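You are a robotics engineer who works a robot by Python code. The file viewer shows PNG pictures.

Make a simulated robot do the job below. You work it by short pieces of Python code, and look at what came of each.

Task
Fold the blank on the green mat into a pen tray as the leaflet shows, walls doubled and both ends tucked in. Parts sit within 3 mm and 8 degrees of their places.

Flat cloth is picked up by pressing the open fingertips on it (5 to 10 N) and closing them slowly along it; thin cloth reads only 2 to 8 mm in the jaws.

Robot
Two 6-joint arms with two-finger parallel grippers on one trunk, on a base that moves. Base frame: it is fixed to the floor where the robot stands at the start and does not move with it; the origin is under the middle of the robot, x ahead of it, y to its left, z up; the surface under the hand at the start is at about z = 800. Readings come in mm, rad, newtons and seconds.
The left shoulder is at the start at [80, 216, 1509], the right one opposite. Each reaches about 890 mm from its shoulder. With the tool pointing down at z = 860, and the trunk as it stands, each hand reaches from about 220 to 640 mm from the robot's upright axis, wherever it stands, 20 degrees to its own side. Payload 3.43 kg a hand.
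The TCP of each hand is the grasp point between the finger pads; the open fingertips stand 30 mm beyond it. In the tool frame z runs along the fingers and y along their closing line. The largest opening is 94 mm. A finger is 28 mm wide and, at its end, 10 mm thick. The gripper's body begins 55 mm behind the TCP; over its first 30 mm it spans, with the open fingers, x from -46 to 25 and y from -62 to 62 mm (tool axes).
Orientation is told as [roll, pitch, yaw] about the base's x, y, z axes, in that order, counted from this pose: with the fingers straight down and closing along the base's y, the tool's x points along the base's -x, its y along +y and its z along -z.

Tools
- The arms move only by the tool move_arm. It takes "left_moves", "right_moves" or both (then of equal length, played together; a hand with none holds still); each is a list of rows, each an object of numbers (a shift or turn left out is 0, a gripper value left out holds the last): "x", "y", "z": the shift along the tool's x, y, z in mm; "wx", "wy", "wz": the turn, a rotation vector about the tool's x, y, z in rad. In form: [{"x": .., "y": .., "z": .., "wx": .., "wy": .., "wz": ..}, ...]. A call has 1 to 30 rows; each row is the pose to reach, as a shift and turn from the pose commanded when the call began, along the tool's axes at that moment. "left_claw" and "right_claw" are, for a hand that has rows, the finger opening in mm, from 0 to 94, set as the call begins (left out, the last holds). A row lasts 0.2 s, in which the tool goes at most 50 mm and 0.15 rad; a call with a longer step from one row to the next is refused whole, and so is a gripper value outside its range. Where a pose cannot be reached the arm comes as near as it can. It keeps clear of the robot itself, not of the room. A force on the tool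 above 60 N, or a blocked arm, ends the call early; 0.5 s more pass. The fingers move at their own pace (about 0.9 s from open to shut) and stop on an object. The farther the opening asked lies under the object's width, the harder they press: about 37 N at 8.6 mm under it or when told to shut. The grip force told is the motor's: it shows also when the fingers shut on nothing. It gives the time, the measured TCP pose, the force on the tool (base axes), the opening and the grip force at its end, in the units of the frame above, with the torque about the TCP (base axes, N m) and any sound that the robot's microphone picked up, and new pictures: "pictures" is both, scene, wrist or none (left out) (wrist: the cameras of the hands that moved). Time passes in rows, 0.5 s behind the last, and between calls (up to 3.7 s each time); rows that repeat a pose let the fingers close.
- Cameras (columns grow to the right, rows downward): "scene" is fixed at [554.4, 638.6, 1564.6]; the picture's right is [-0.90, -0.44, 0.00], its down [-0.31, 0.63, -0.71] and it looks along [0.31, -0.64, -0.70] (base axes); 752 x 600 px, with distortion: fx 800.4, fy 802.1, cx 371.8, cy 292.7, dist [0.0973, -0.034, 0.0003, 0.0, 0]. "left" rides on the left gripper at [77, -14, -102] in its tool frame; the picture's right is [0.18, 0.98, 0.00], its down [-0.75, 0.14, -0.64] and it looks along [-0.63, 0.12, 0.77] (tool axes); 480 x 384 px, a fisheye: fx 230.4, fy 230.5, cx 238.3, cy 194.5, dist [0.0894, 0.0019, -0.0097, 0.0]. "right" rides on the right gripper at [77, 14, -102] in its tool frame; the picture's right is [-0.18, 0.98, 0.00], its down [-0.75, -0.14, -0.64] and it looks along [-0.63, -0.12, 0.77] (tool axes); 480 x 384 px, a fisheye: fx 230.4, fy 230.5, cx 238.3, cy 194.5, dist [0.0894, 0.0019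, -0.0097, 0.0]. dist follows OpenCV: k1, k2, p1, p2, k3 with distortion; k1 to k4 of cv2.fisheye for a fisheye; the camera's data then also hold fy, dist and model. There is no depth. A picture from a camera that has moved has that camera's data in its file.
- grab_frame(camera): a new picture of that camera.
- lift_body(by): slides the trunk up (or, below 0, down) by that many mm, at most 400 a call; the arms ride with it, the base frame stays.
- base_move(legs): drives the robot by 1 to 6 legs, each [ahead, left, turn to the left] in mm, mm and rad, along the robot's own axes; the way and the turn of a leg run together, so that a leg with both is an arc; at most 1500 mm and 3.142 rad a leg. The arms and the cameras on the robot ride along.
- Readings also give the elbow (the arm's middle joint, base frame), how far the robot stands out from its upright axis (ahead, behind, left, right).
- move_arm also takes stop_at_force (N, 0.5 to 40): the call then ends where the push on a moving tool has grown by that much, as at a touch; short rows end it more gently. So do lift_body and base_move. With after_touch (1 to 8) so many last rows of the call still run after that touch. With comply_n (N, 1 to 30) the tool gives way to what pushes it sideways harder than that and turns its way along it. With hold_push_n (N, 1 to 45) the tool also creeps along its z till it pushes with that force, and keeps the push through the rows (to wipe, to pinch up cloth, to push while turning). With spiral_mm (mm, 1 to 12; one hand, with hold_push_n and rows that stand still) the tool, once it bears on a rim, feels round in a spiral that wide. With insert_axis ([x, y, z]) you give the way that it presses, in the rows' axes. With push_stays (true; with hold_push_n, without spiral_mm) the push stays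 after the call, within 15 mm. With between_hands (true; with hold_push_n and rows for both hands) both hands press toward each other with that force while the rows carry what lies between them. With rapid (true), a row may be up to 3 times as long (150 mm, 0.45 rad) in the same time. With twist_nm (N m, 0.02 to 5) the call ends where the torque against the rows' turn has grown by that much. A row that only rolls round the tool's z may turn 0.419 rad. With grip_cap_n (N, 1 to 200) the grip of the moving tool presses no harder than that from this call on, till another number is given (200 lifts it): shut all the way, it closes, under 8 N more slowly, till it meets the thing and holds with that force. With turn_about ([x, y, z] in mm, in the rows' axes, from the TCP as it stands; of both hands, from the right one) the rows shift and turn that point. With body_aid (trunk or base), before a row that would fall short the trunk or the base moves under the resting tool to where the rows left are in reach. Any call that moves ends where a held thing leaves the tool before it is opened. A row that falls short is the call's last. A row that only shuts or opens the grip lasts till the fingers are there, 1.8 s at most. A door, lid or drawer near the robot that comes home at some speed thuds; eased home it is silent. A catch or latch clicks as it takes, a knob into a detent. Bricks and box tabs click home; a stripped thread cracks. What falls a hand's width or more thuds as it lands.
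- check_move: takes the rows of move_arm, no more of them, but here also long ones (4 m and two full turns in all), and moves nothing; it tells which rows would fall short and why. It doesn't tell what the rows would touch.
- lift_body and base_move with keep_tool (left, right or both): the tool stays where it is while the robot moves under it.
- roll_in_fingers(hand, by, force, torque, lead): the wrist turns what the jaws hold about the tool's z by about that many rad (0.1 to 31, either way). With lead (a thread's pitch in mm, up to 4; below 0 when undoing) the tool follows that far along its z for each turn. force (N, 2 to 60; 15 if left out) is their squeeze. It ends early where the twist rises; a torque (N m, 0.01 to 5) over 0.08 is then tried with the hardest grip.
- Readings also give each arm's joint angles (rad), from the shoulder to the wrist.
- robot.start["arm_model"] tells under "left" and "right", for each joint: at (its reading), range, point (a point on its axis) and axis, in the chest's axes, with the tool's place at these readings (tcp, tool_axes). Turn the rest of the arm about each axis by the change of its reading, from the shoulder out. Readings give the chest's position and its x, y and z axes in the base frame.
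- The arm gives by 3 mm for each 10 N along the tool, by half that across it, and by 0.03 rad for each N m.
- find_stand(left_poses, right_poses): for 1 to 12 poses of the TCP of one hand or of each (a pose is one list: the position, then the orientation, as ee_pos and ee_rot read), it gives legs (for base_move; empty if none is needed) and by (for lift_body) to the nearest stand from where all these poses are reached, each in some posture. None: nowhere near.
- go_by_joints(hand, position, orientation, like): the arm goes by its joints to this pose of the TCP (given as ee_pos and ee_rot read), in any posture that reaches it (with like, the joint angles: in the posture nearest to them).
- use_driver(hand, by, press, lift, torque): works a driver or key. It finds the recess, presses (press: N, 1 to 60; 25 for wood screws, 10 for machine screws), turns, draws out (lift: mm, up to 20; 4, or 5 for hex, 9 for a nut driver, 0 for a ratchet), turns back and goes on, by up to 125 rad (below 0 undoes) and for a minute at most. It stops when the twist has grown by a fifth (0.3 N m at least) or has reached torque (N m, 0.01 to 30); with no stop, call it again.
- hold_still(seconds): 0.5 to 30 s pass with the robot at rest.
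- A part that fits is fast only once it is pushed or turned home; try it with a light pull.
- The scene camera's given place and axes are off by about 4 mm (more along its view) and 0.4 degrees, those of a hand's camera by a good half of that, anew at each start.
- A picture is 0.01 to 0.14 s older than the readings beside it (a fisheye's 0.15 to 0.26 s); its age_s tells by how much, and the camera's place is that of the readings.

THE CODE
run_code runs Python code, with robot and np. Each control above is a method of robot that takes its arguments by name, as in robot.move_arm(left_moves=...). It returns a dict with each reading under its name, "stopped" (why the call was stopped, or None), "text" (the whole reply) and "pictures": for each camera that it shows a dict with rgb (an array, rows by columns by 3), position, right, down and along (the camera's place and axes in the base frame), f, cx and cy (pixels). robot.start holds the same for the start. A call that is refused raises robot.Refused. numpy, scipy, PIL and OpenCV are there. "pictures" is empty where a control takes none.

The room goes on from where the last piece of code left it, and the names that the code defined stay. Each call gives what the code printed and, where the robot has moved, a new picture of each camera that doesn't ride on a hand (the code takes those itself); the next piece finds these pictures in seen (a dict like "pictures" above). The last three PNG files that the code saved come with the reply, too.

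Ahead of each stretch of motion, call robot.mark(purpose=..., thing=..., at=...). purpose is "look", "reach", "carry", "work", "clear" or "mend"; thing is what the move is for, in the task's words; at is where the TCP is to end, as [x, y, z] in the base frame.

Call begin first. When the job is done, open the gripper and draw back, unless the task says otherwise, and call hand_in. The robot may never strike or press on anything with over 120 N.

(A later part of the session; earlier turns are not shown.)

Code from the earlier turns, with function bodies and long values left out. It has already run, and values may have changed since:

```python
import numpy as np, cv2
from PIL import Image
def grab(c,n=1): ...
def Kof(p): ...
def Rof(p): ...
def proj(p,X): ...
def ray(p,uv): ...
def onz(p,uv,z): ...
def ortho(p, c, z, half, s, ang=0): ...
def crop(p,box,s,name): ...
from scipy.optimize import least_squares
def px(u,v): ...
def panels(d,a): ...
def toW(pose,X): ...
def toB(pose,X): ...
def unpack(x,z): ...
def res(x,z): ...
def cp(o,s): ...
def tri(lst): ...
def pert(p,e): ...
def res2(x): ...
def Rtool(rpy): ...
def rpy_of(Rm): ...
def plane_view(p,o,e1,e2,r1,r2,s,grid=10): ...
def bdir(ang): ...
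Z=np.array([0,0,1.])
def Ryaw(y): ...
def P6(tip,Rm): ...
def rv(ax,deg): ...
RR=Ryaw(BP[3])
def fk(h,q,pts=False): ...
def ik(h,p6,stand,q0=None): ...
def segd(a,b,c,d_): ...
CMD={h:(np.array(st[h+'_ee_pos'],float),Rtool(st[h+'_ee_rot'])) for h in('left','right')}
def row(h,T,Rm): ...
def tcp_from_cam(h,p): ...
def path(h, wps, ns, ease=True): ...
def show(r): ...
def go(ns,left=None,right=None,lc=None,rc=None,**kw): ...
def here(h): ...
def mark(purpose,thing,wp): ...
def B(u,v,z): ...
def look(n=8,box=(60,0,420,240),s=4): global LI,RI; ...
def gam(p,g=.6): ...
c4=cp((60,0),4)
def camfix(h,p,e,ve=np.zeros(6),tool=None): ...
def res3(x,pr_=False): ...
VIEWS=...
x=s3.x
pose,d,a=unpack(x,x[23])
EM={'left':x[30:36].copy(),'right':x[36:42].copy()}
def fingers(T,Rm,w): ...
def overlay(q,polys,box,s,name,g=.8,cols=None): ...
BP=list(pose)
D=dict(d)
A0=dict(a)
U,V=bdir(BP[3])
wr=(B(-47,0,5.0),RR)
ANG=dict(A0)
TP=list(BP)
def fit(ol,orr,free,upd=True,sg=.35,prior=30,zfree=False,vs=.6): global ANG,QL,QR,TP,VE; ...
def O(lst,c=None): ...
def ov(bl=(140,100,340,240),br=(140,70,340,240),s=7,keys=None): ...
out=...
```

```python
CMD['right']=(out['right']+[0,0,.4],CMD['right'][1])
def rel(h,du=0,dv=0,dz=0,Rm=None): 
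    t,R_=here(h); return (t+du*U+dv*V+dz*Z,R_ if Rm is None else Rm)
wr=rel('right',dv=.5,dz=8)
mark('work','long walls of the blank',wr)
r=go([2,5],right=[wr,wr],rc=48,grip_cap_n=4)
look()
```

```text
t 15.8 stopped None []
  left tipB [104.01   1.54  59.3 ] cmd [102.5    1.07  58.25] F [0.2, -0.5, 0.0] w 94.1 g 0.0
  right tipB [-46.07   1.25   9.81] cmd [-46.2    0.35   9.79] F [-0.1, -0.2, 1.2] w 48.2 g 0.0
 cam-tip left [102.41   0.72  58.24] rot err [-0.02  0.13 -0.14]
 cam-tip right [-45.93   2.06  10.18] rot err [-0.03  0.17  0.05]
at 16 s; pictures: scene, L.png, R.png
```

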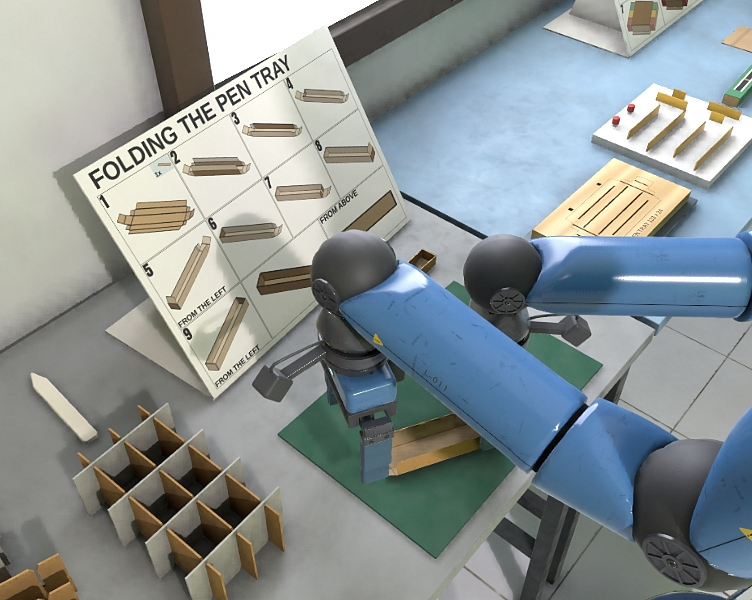

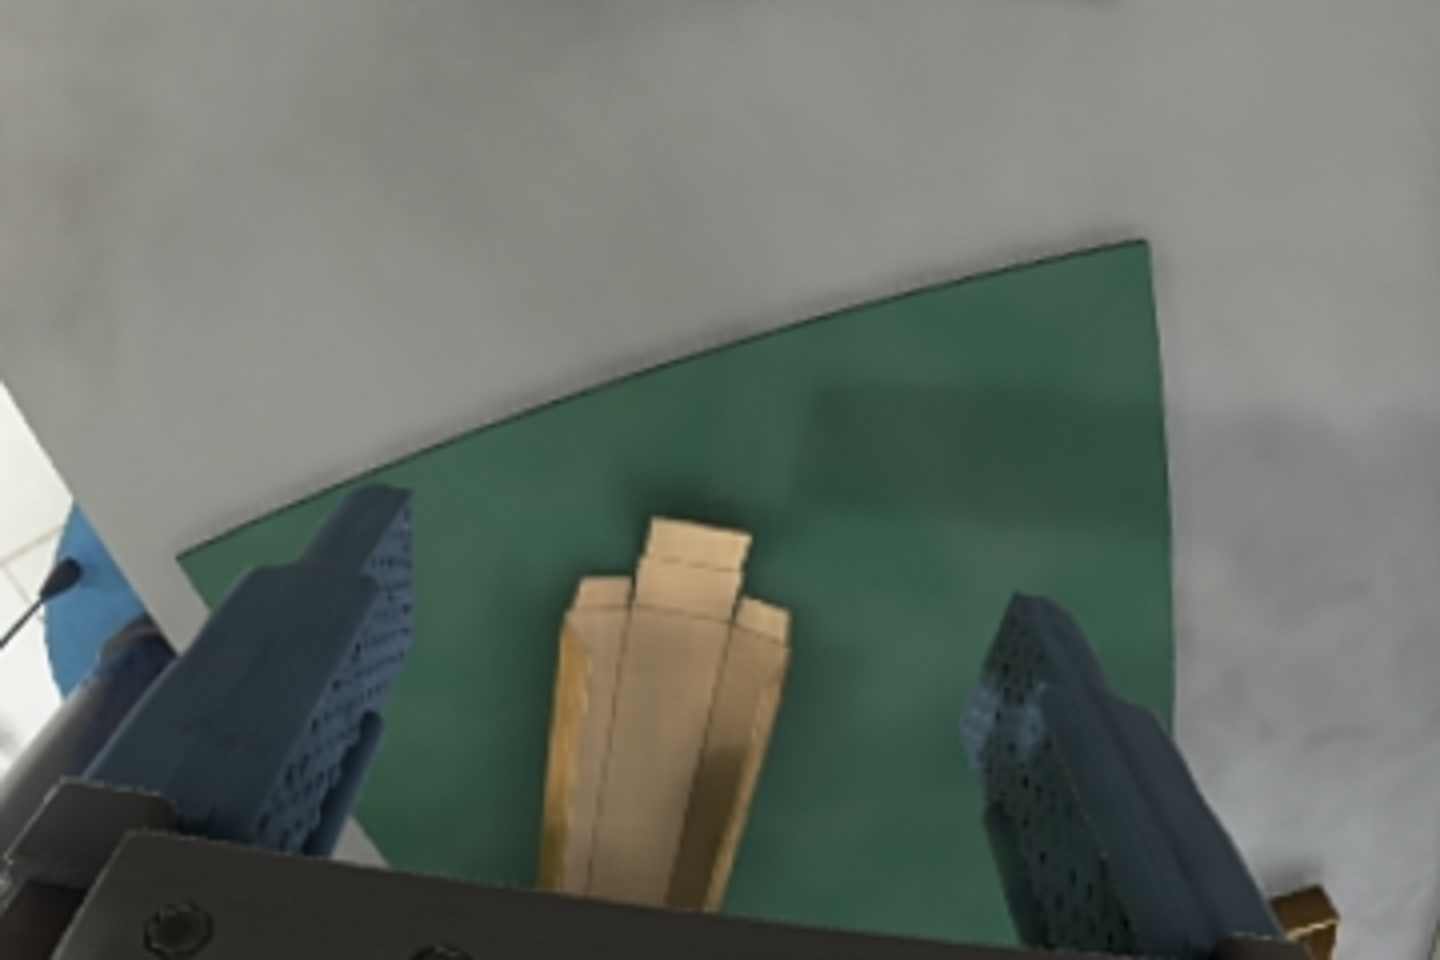

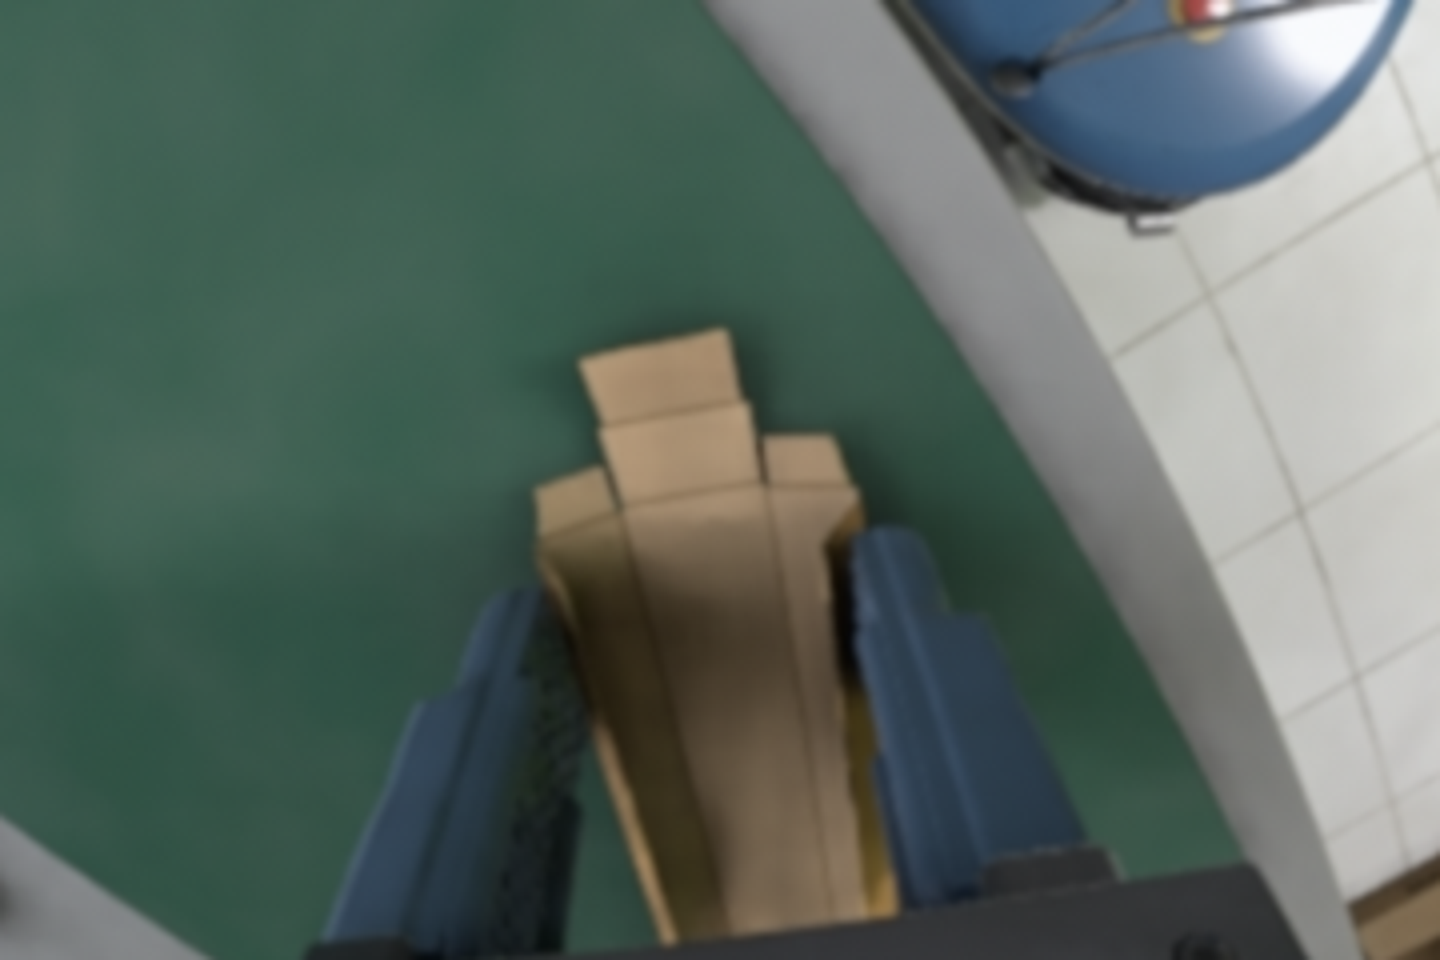

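```python
ANG['iN']=ANG['iF']=1.4; ANG['wN']=ANG['wF']=.4
out=fit(O([('iA',2,652,517),('iA',3,752,534),('floor',3,631,605),('floor',0,733,621),('wN',3,565,613),('wF',3,791,649),('iN',3,584,650),('floor',(2,3),588,888),('floor',(0,1),668,898)]),
O([('iB',3,578,360),('iB',2,727,327),('floor',1,622,508),('floor',2,766,484),('wF',2,536,545),('wN',2,859,489),('iN',2,825,545),('floor',(2,3),830,915),('floor',(0,1),730,930)]),['wN','wF','iN','iF'])
ov()
```

```text
off left iN 3 [0.84 1.33]
tray [715.66 125.29 804.3 ] inB [1.4  1.99 0.  ] yaw 46.39 {'wN': (24.1, 1.4), 'wF': (29.3, 1.7), 'iN': (94.1, 2.1), 'iF': (80.2, 30.0)}
  left tip in tray [101.12  -0.15  57.95] cmd [101.11  -0.22  58.24] dv [-0.24  0.37 -0.28]
  right tip in tray [-47.42  -0.68  10.09] cmd [-47.59  -1.96   9.78] dv [ 0.24 -0.37 -0.09]
at 16 s; pictures: L.png, R.png
```

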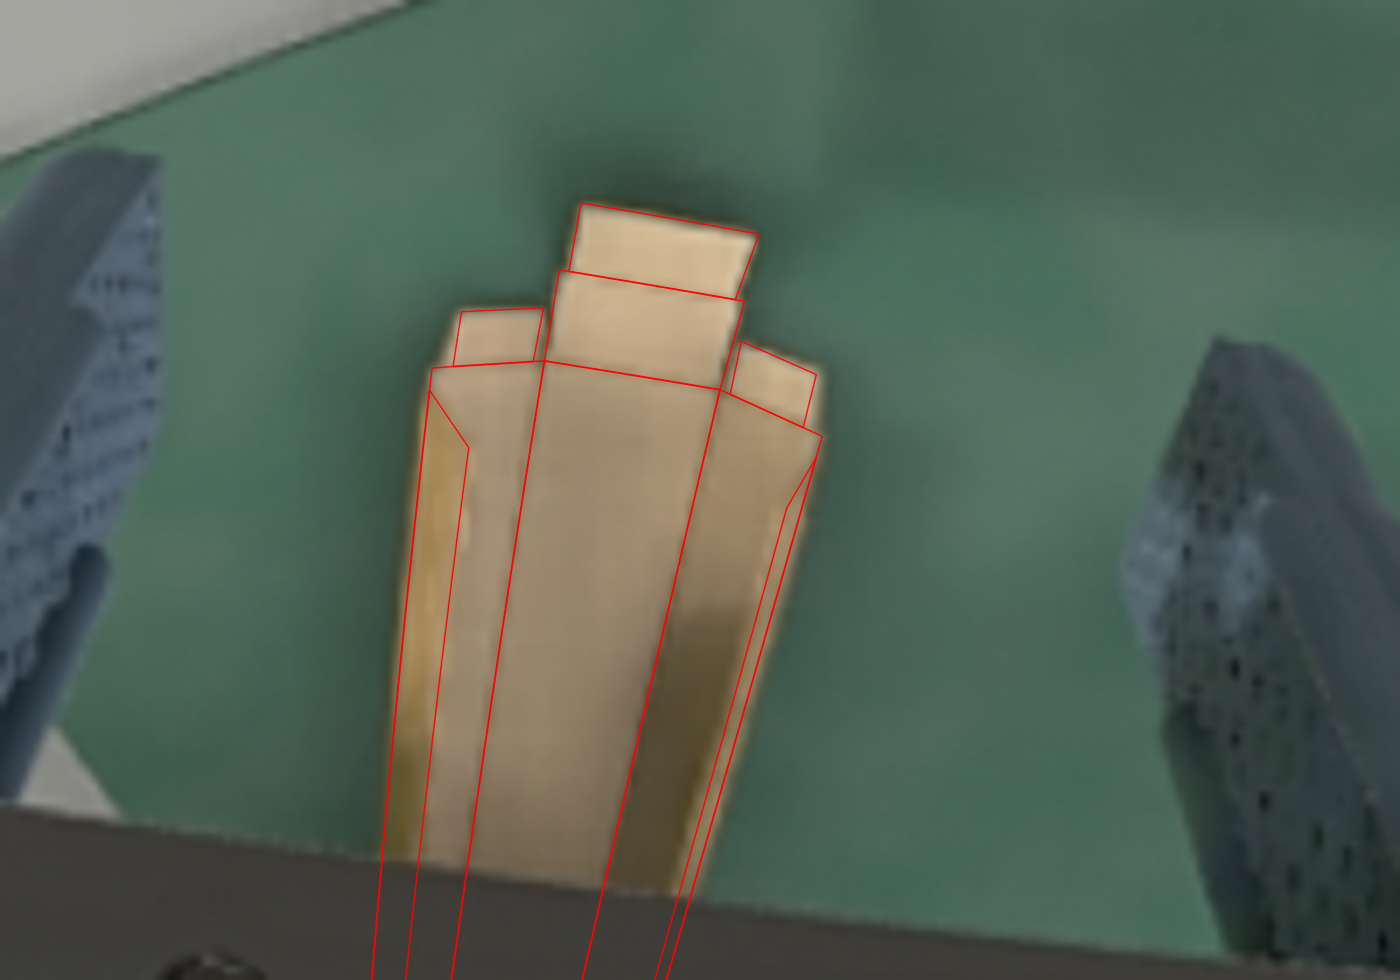

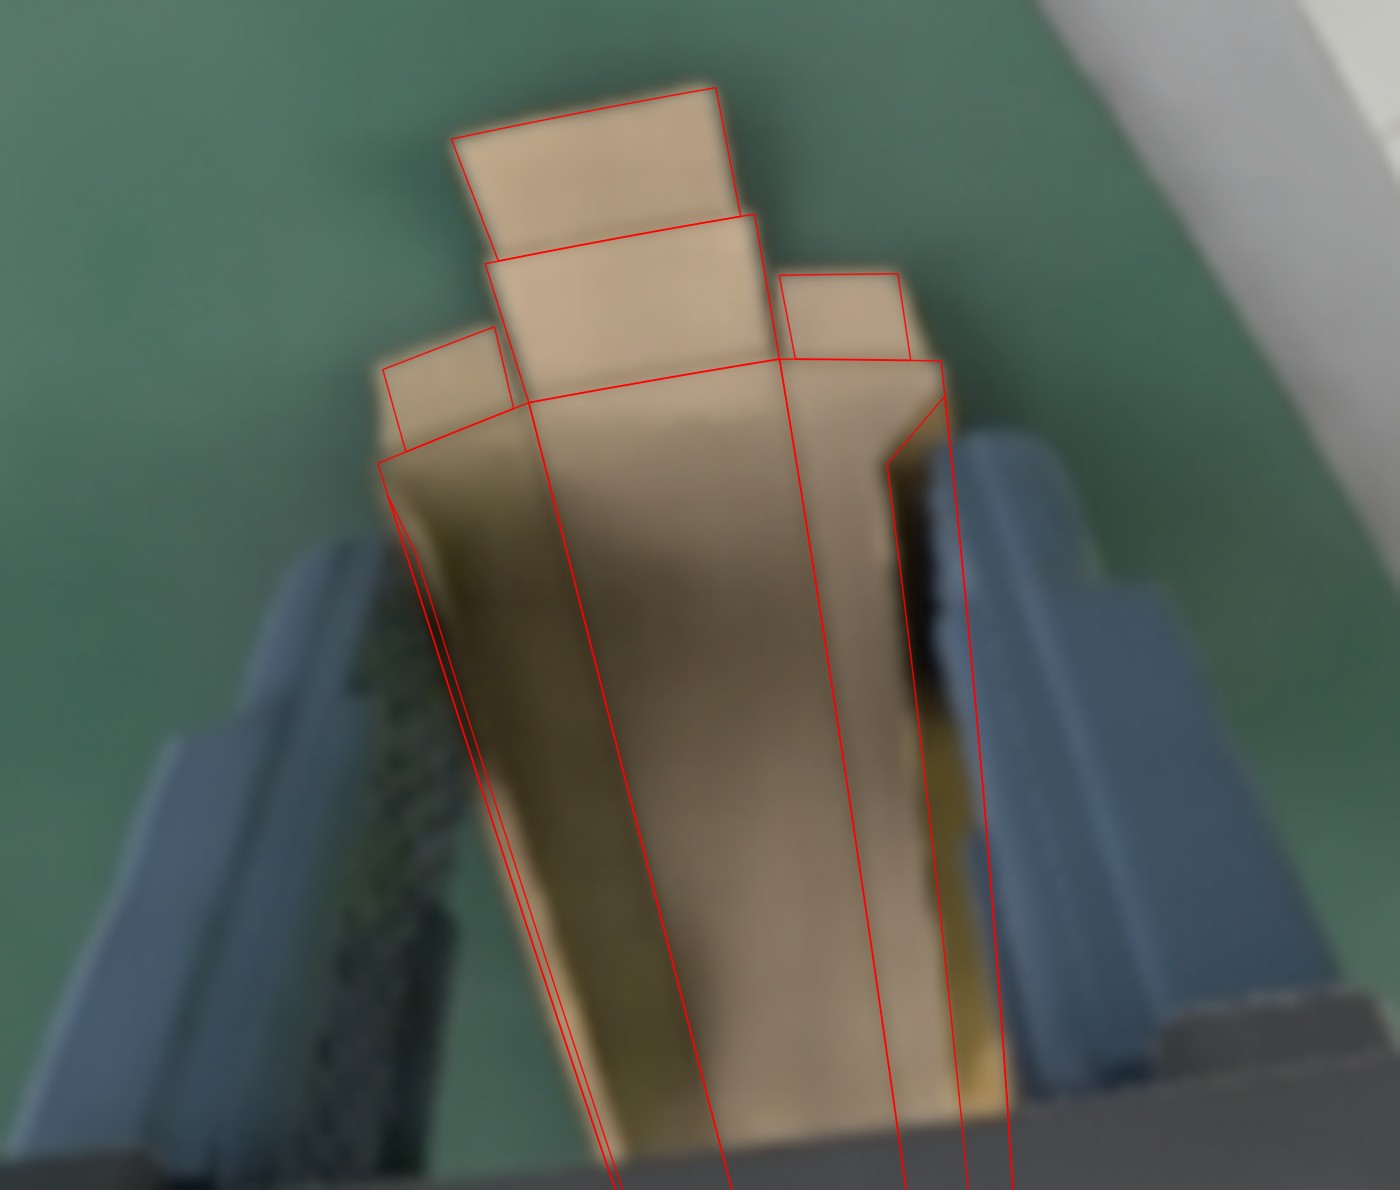

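```python
mark('work','long walls of the blank',here('right'))
r=go([4],right=[here('right')],rc=66)
look()
```

```text
t 17.3 stopped None []
  left tipB [104.16   1.54  59.3 ] cmd [102.5    1.07  58.25] F [0.6, 0.3, 0.8] w 94.1 g 0.1
  right tipB [-46.42   1.33   9.41] cmd [-46.2    0.35   9.79] F [0.6, -0.4, -0.2] w 65.8 g 0.1
 cam-tip left [102.46   0.65  58.24] rot err [-0.01  0.12 -0.14]
 cam-tip right [-46.29   2.16   9.87] rot err [-0.03  0.17  0.05]
at 18 s; pictures: scene, L.png, R.png
```

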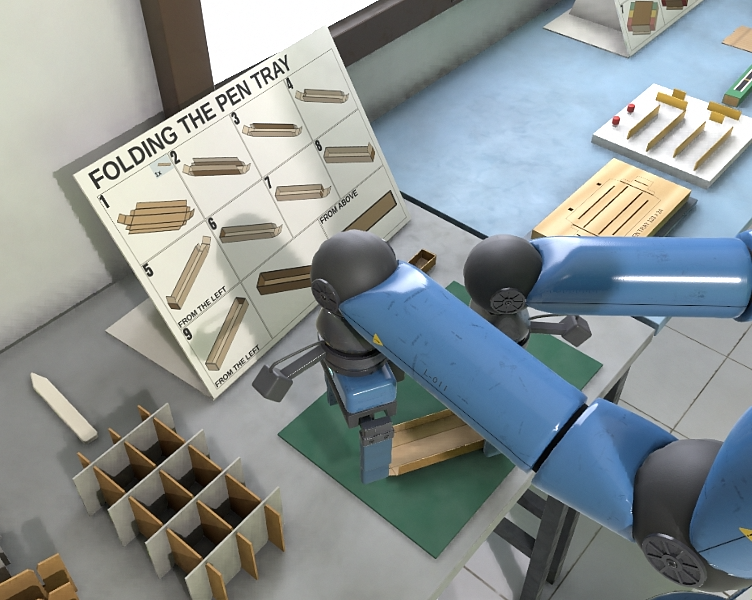

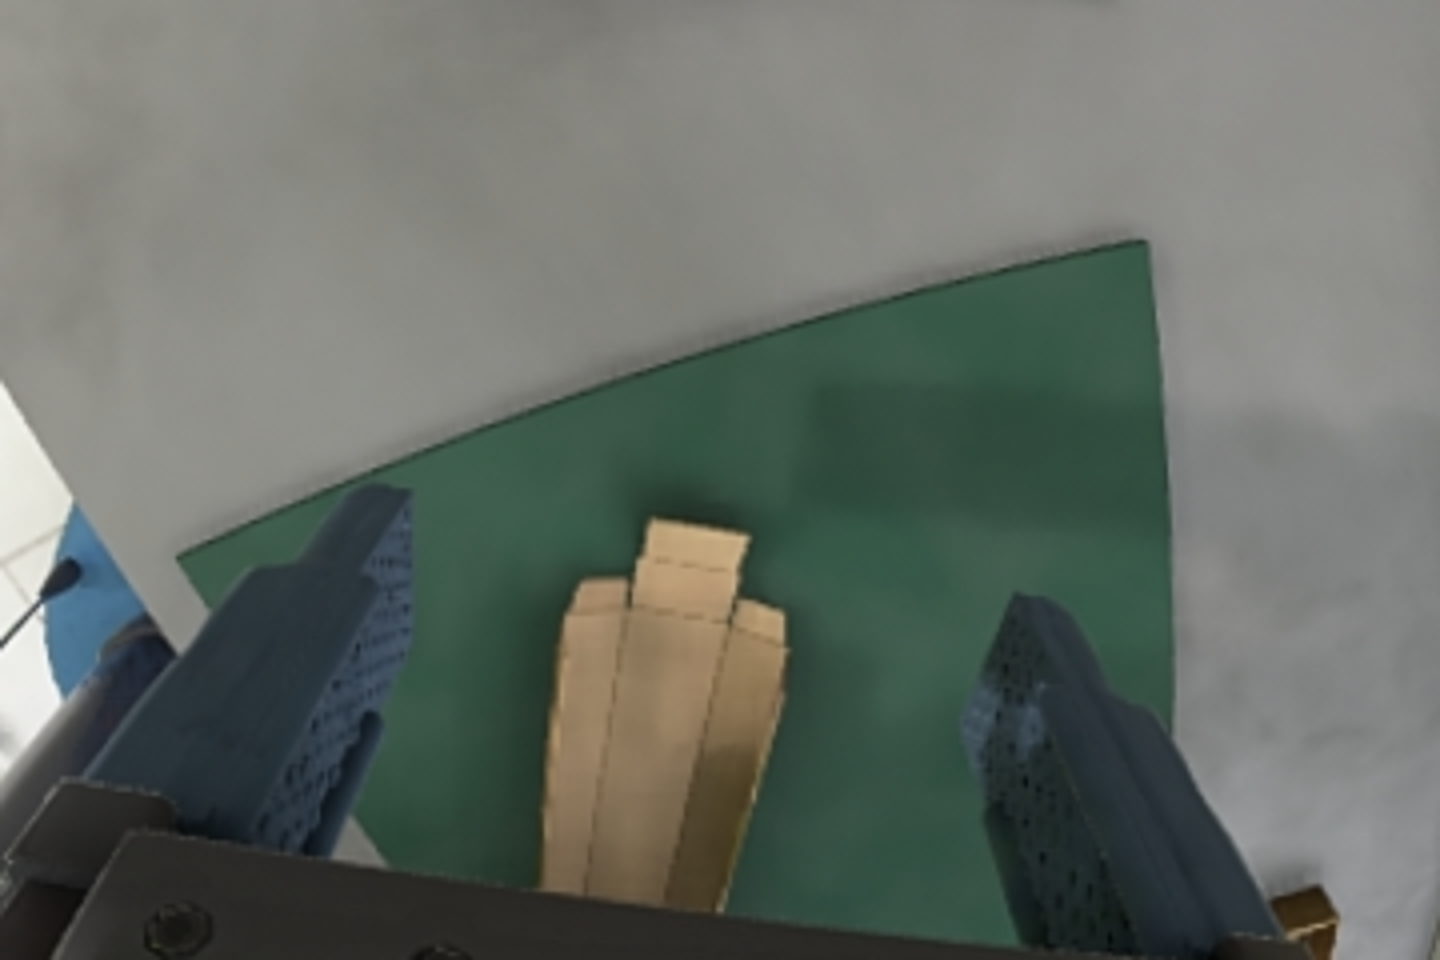

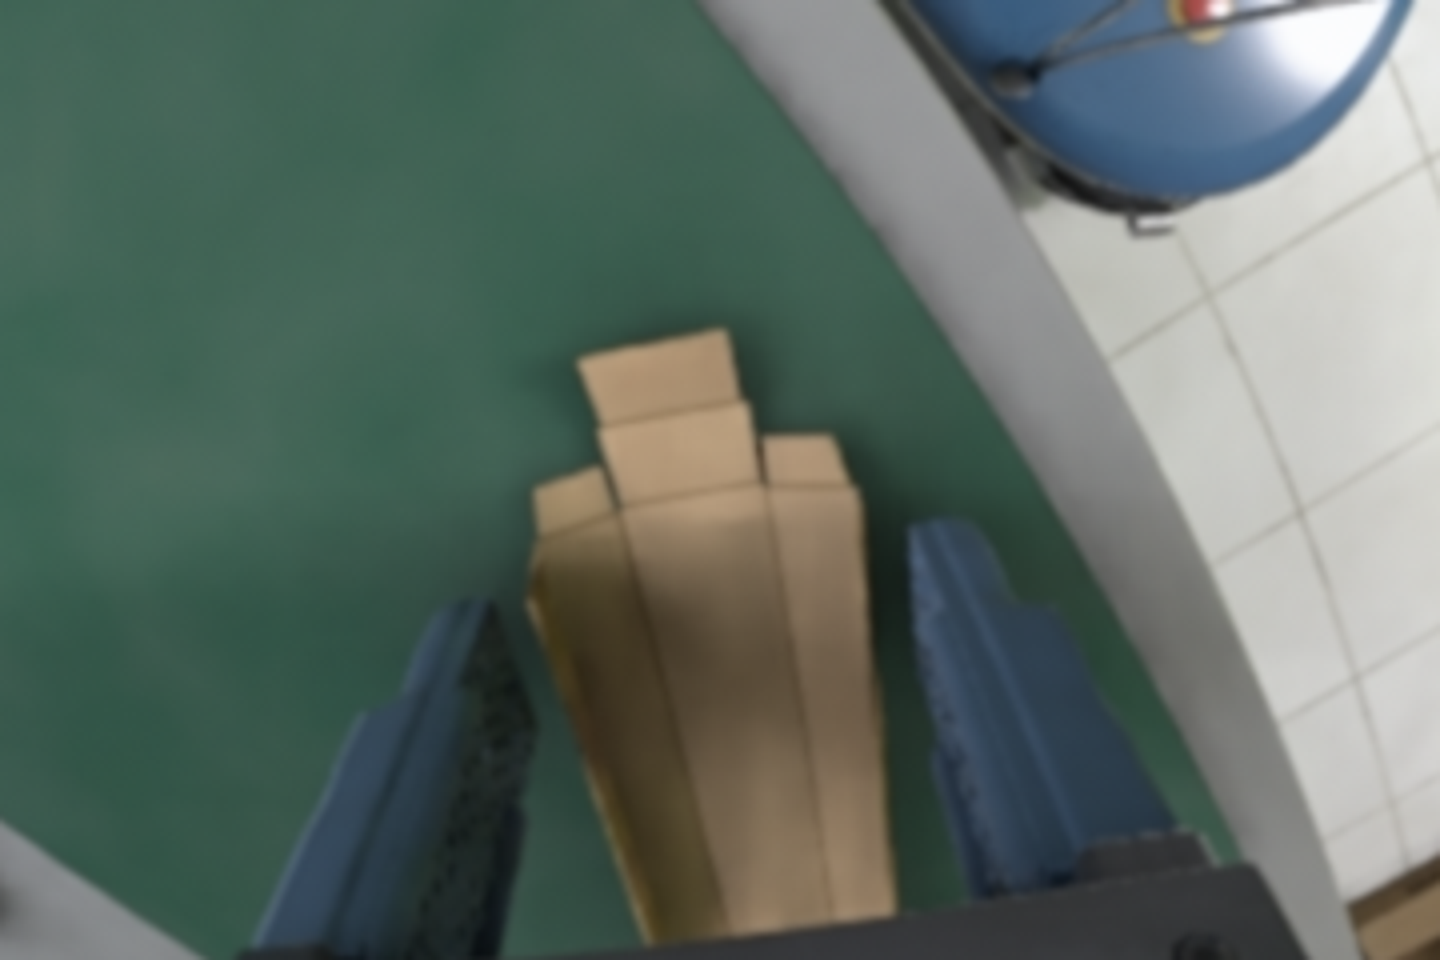

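```python
out=fit(O([('iA',2,650,518),('iA',3,750,535),('floor',3,629,606),('floor',0,731,622),('wN',3,565,615),('wF',3,789,650),('iN',(2,3),546,800),('floor',(2,3),586,888),('floor',(0,1),666,898)]),
O([('iB',3,577,360),('iB',2,727,327),('floor',1,621,508),('floor',2,766,484),('wF',2,535,545),('wN',2,859,489),('iF',2,529,598),('iN',(2,3),870,640),('floor',(2,3),830,915),('floor',(0,1),729,930)]),['wN','wF','iN','iF'])
```

```text
tray [715.19 125.07 804.3 ] inB [0.91 2.18 0.  ] yaw 46.32 {'wN': (27.4, 1.6), 'wF': (26.8, 1.7), 'iN': (68.1, 2.5), 'iF': (66.0, 2.4)}
  left tip in tray [101.61  -0.45  57.95] cmd [101.6   -0.3   58.25] dv [-0.17  0.22 -0.29]
  right tip in tray [-47.24  -0.67   9.85] cmd [-47.09  -2.21   9.79] dv [ 0.17 -0.22 -0.02]
at 18 s; pictures: none, as the robot has not moved
```

```python
CMD['right']=(out['right'],CMD['right'][1])
def T_(u,v,z): return toW(TP,[u,v,z])
wr=(T_(-47,0,0),RR)
mark('reach','long walls of the blank',wr)
r=go([2],right=[wr],rc=57)
wr=(T_(-47,0,7),RR)
mark('work','long walls of the blank',wr)
r=go([2,3,4],right=[here('right'),wr,wr],rc=27,grip_cap_n=3)
look()
```

```text
t 18.5 stopped None []
  left tipB [104.09   1.61  59.3 ] cmd [102.5    1.07  58.25] F [-0.3, 0.5, -0.1] w 94.1 g 0.1
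  right tipB [-45.99   1.44  -0.99] cmd [-46.09   2.56   0.  ] F [0.4, 0.1, -0.5] w 56.4 g 0.1
t 21.2 stopped None []
  left tipB [104.09   1.61  59.3 ] cmd [102.5    1.07  58.25] F [0.5, 0.6, 0.0] w 94.1 g 0.0
  right tipB [-45.08   0.95   7.31] cmd [-46.09   2.56   7.  ] F [-0.4, 0.8, 0.0] w 35.7 g 0.1
 cam-tip left [102.41   0.71  58.34] rot err [-0.02  0.13 -0.15]
 cam-tip right [-46.81   1.52   7.49] rot err [-0.1   0.29  0.06]
at 21 s; pictures: scene, L.png, R.png
```

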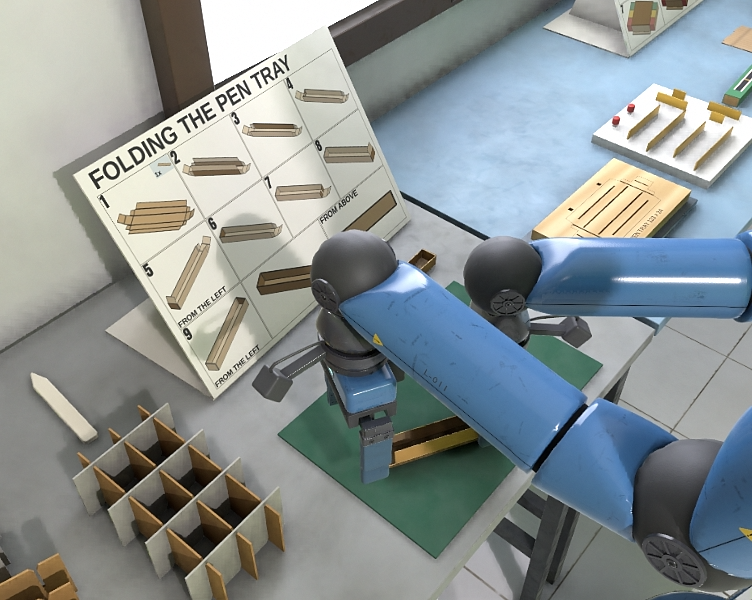

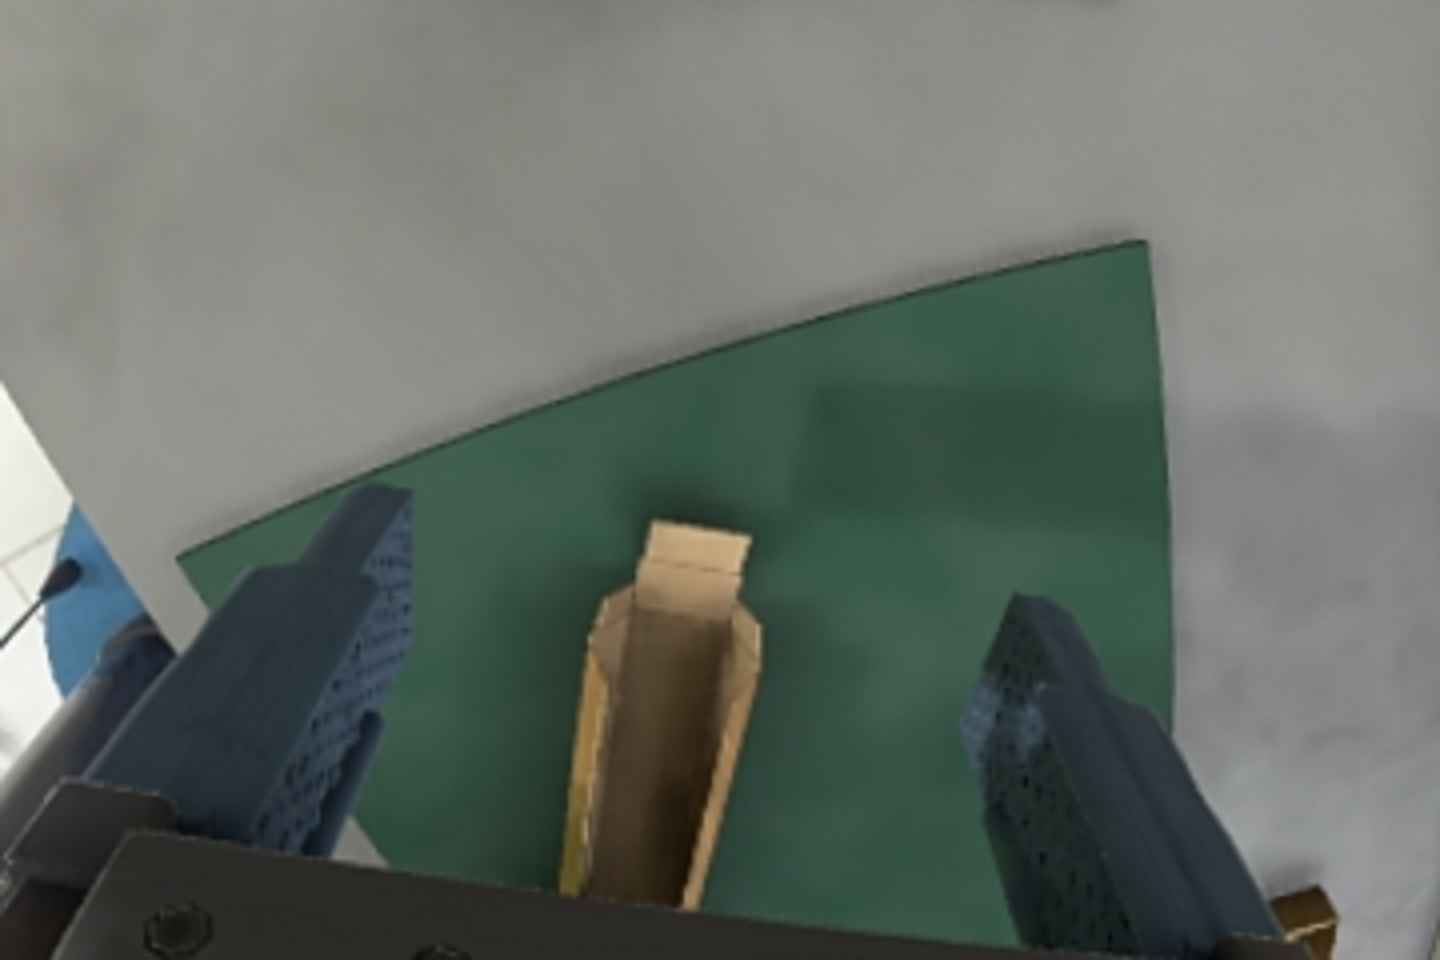

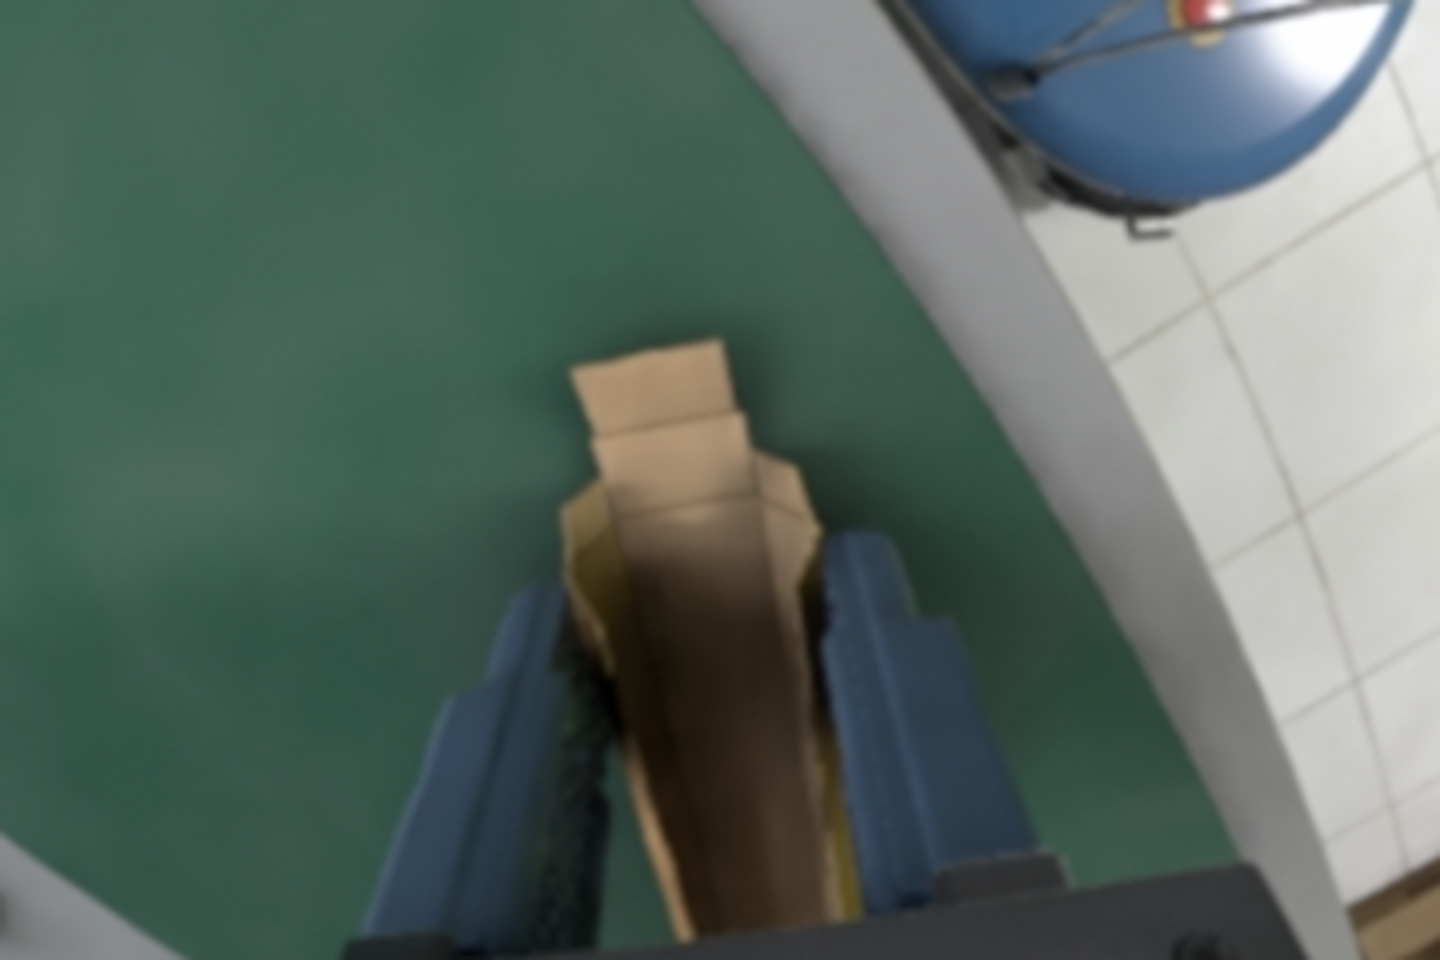

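```python
r=robot.hold_still(seconds=0.5); show(r)
look(box=(140,70,340,240),s=7); c7=cp((140,70),7)
```

```text
t 21.8 stopped None []
  left tipB [104.16   1.54  59.3 ] cmd [102.5    1.07  58.25] F [-0.1, 0.0, 0.5] w 94.1 g 0.1
  right tipB [-45.02   0.74   7.11] cmd [-46.09   2.56   7.  ] F [-0.2, -0.2, -0.1] w 26.4 g 0.1
 cam-tip left [102.54   0.72  58.24] rot err [-0.01  0.12 -0.14]
 cam-tip right [-47.18   1.48   7.98] rot err [-0.11  0.3   0.07]
at 22 s; pictures: scene, L.png, R.png
```

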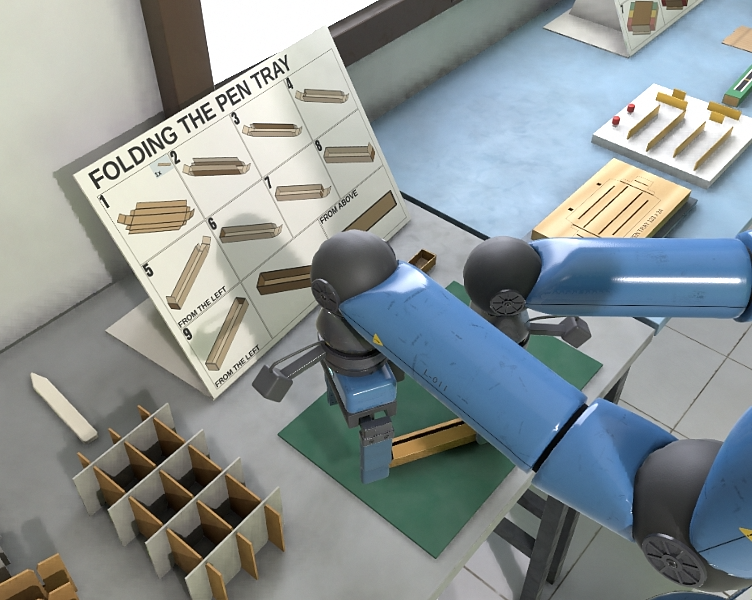

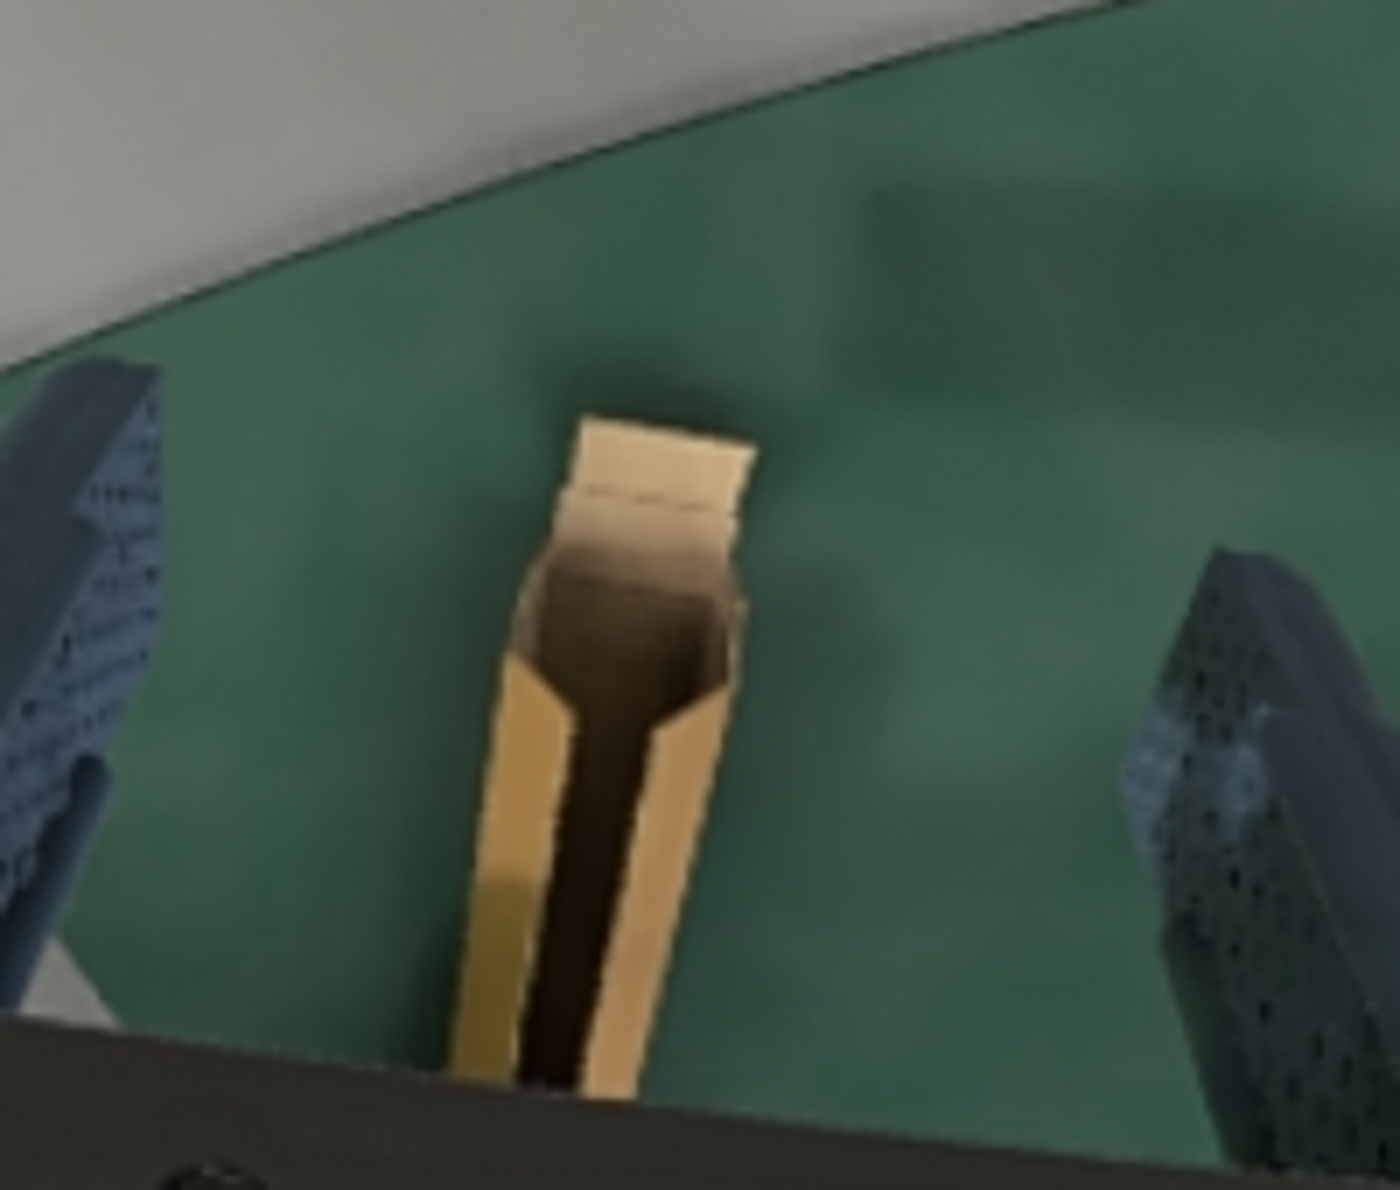

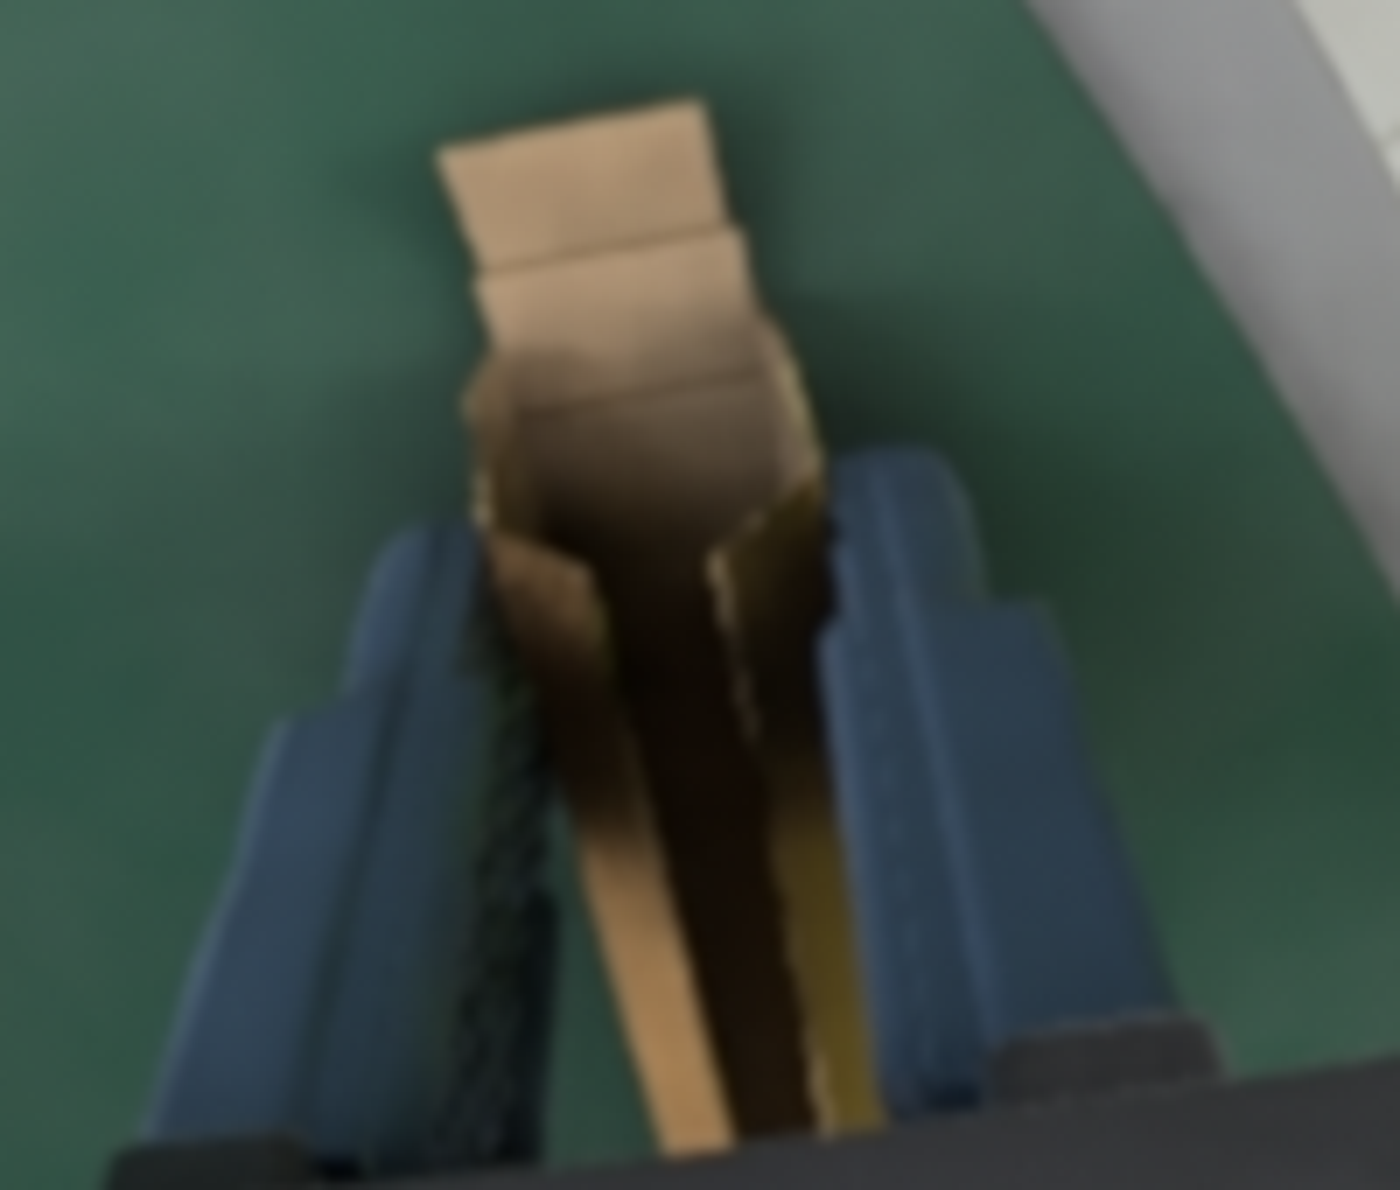

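```python
ANG['wN']=ANG['wF']=1.4
out=fit(O([('iA',2,582,414),('iA',3,759,445),('floor',3,547,567),('floor',0,722,598),('iN',(0,1),504,665),('iF',(0,1),727,705),('iN',3,575,716),('iF',3,652,730),('iN',(0,1),451,1060),('iF',(0,1),638,1085),('iN',(2,3),520,1070),('iF',(2,3),582,1080)],c7),
O([('iB',3,434,151),('iB',2,705,96),('floor',1,520,414),('floor',2,772,370),('wF',2,474,505),('wN',2,824,462),('iF',2,592,568),('iN',2,706,555),('iN',(2,3),816,1125),('iF',(2,3),734,1135),('iF',(0,1),662,1145)],c7),['wN','wF','iN','iF'])
print(panels(D,ANG)['iN'],panels(D,ANG)['iF'])
look(box=(140,70,340,240),s=7)
T,Rm=tcp_from_cam('right',RI); q=camfix('right',RI,EM['right']); q['rgb']=gam(RI)
a1=plane_view(q,T+13.6*Rm[:,0],Rm[:,1],Rm[:,2],(-70,70),(-40,40),10,5)
T,Rm=tcp_from_cam('left',LI); q=camfix('left',LI,EM['left']); q['rgb']=gam(LI)
a2=plane_view(q,T+13.6*Rm[:,0],Rm[:,1],Rm[:,2],(-70,70),(-40,40),10,5)
Image.fromarray(np.vstack([a1,a2])).save('a.png')
```

```text
off left iN 3 [ 0.92 -1.3 ]
   off left iF 3 [ 0.65 -1.56]
   off right wN 2 [-1.01 -3.17]
tray [715.68 124.26 804.31] inB [0.66 1.27 0.01] yaw 46.45 {'wN': (79.0, 0.9), 'wF': (81.6, 0.7), 'iN': (56.5, 2.4), 'iF': (53.9, 1.5)}
  left tip in tray [101.44  -0.08  57.75] cmd [101.84   0.38  58.24] dv [-0.23 -0.4  -0.48]
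  right tip in tray [-47.39   0.05   6.08] cmd [-46.75   1.02   6.99] dv [ 0.23  0.4  -1.89]
[[ 63.73  14.83  15.26]
 [-63.73  14.83  15.26]
 [-63.73   4.99  24.95]
 [ 63.73   4.99  24.95]] [[ 63.73 -14.13  15.38]
 [-63.73 -14.13  15.38]
 [-63.73  -4.28  25.05]
 [ 63.73  -4.28  25.05]]
 cam-tip left [102.54   0.72  58.24] rot err [-0.01  0.12 -0.14]
 cam-tip right [-47.18   1.48   7.98] rot err [-0.11  0.3   0.07]
at 22 s; pictures: L.png, R.png, a.png
```

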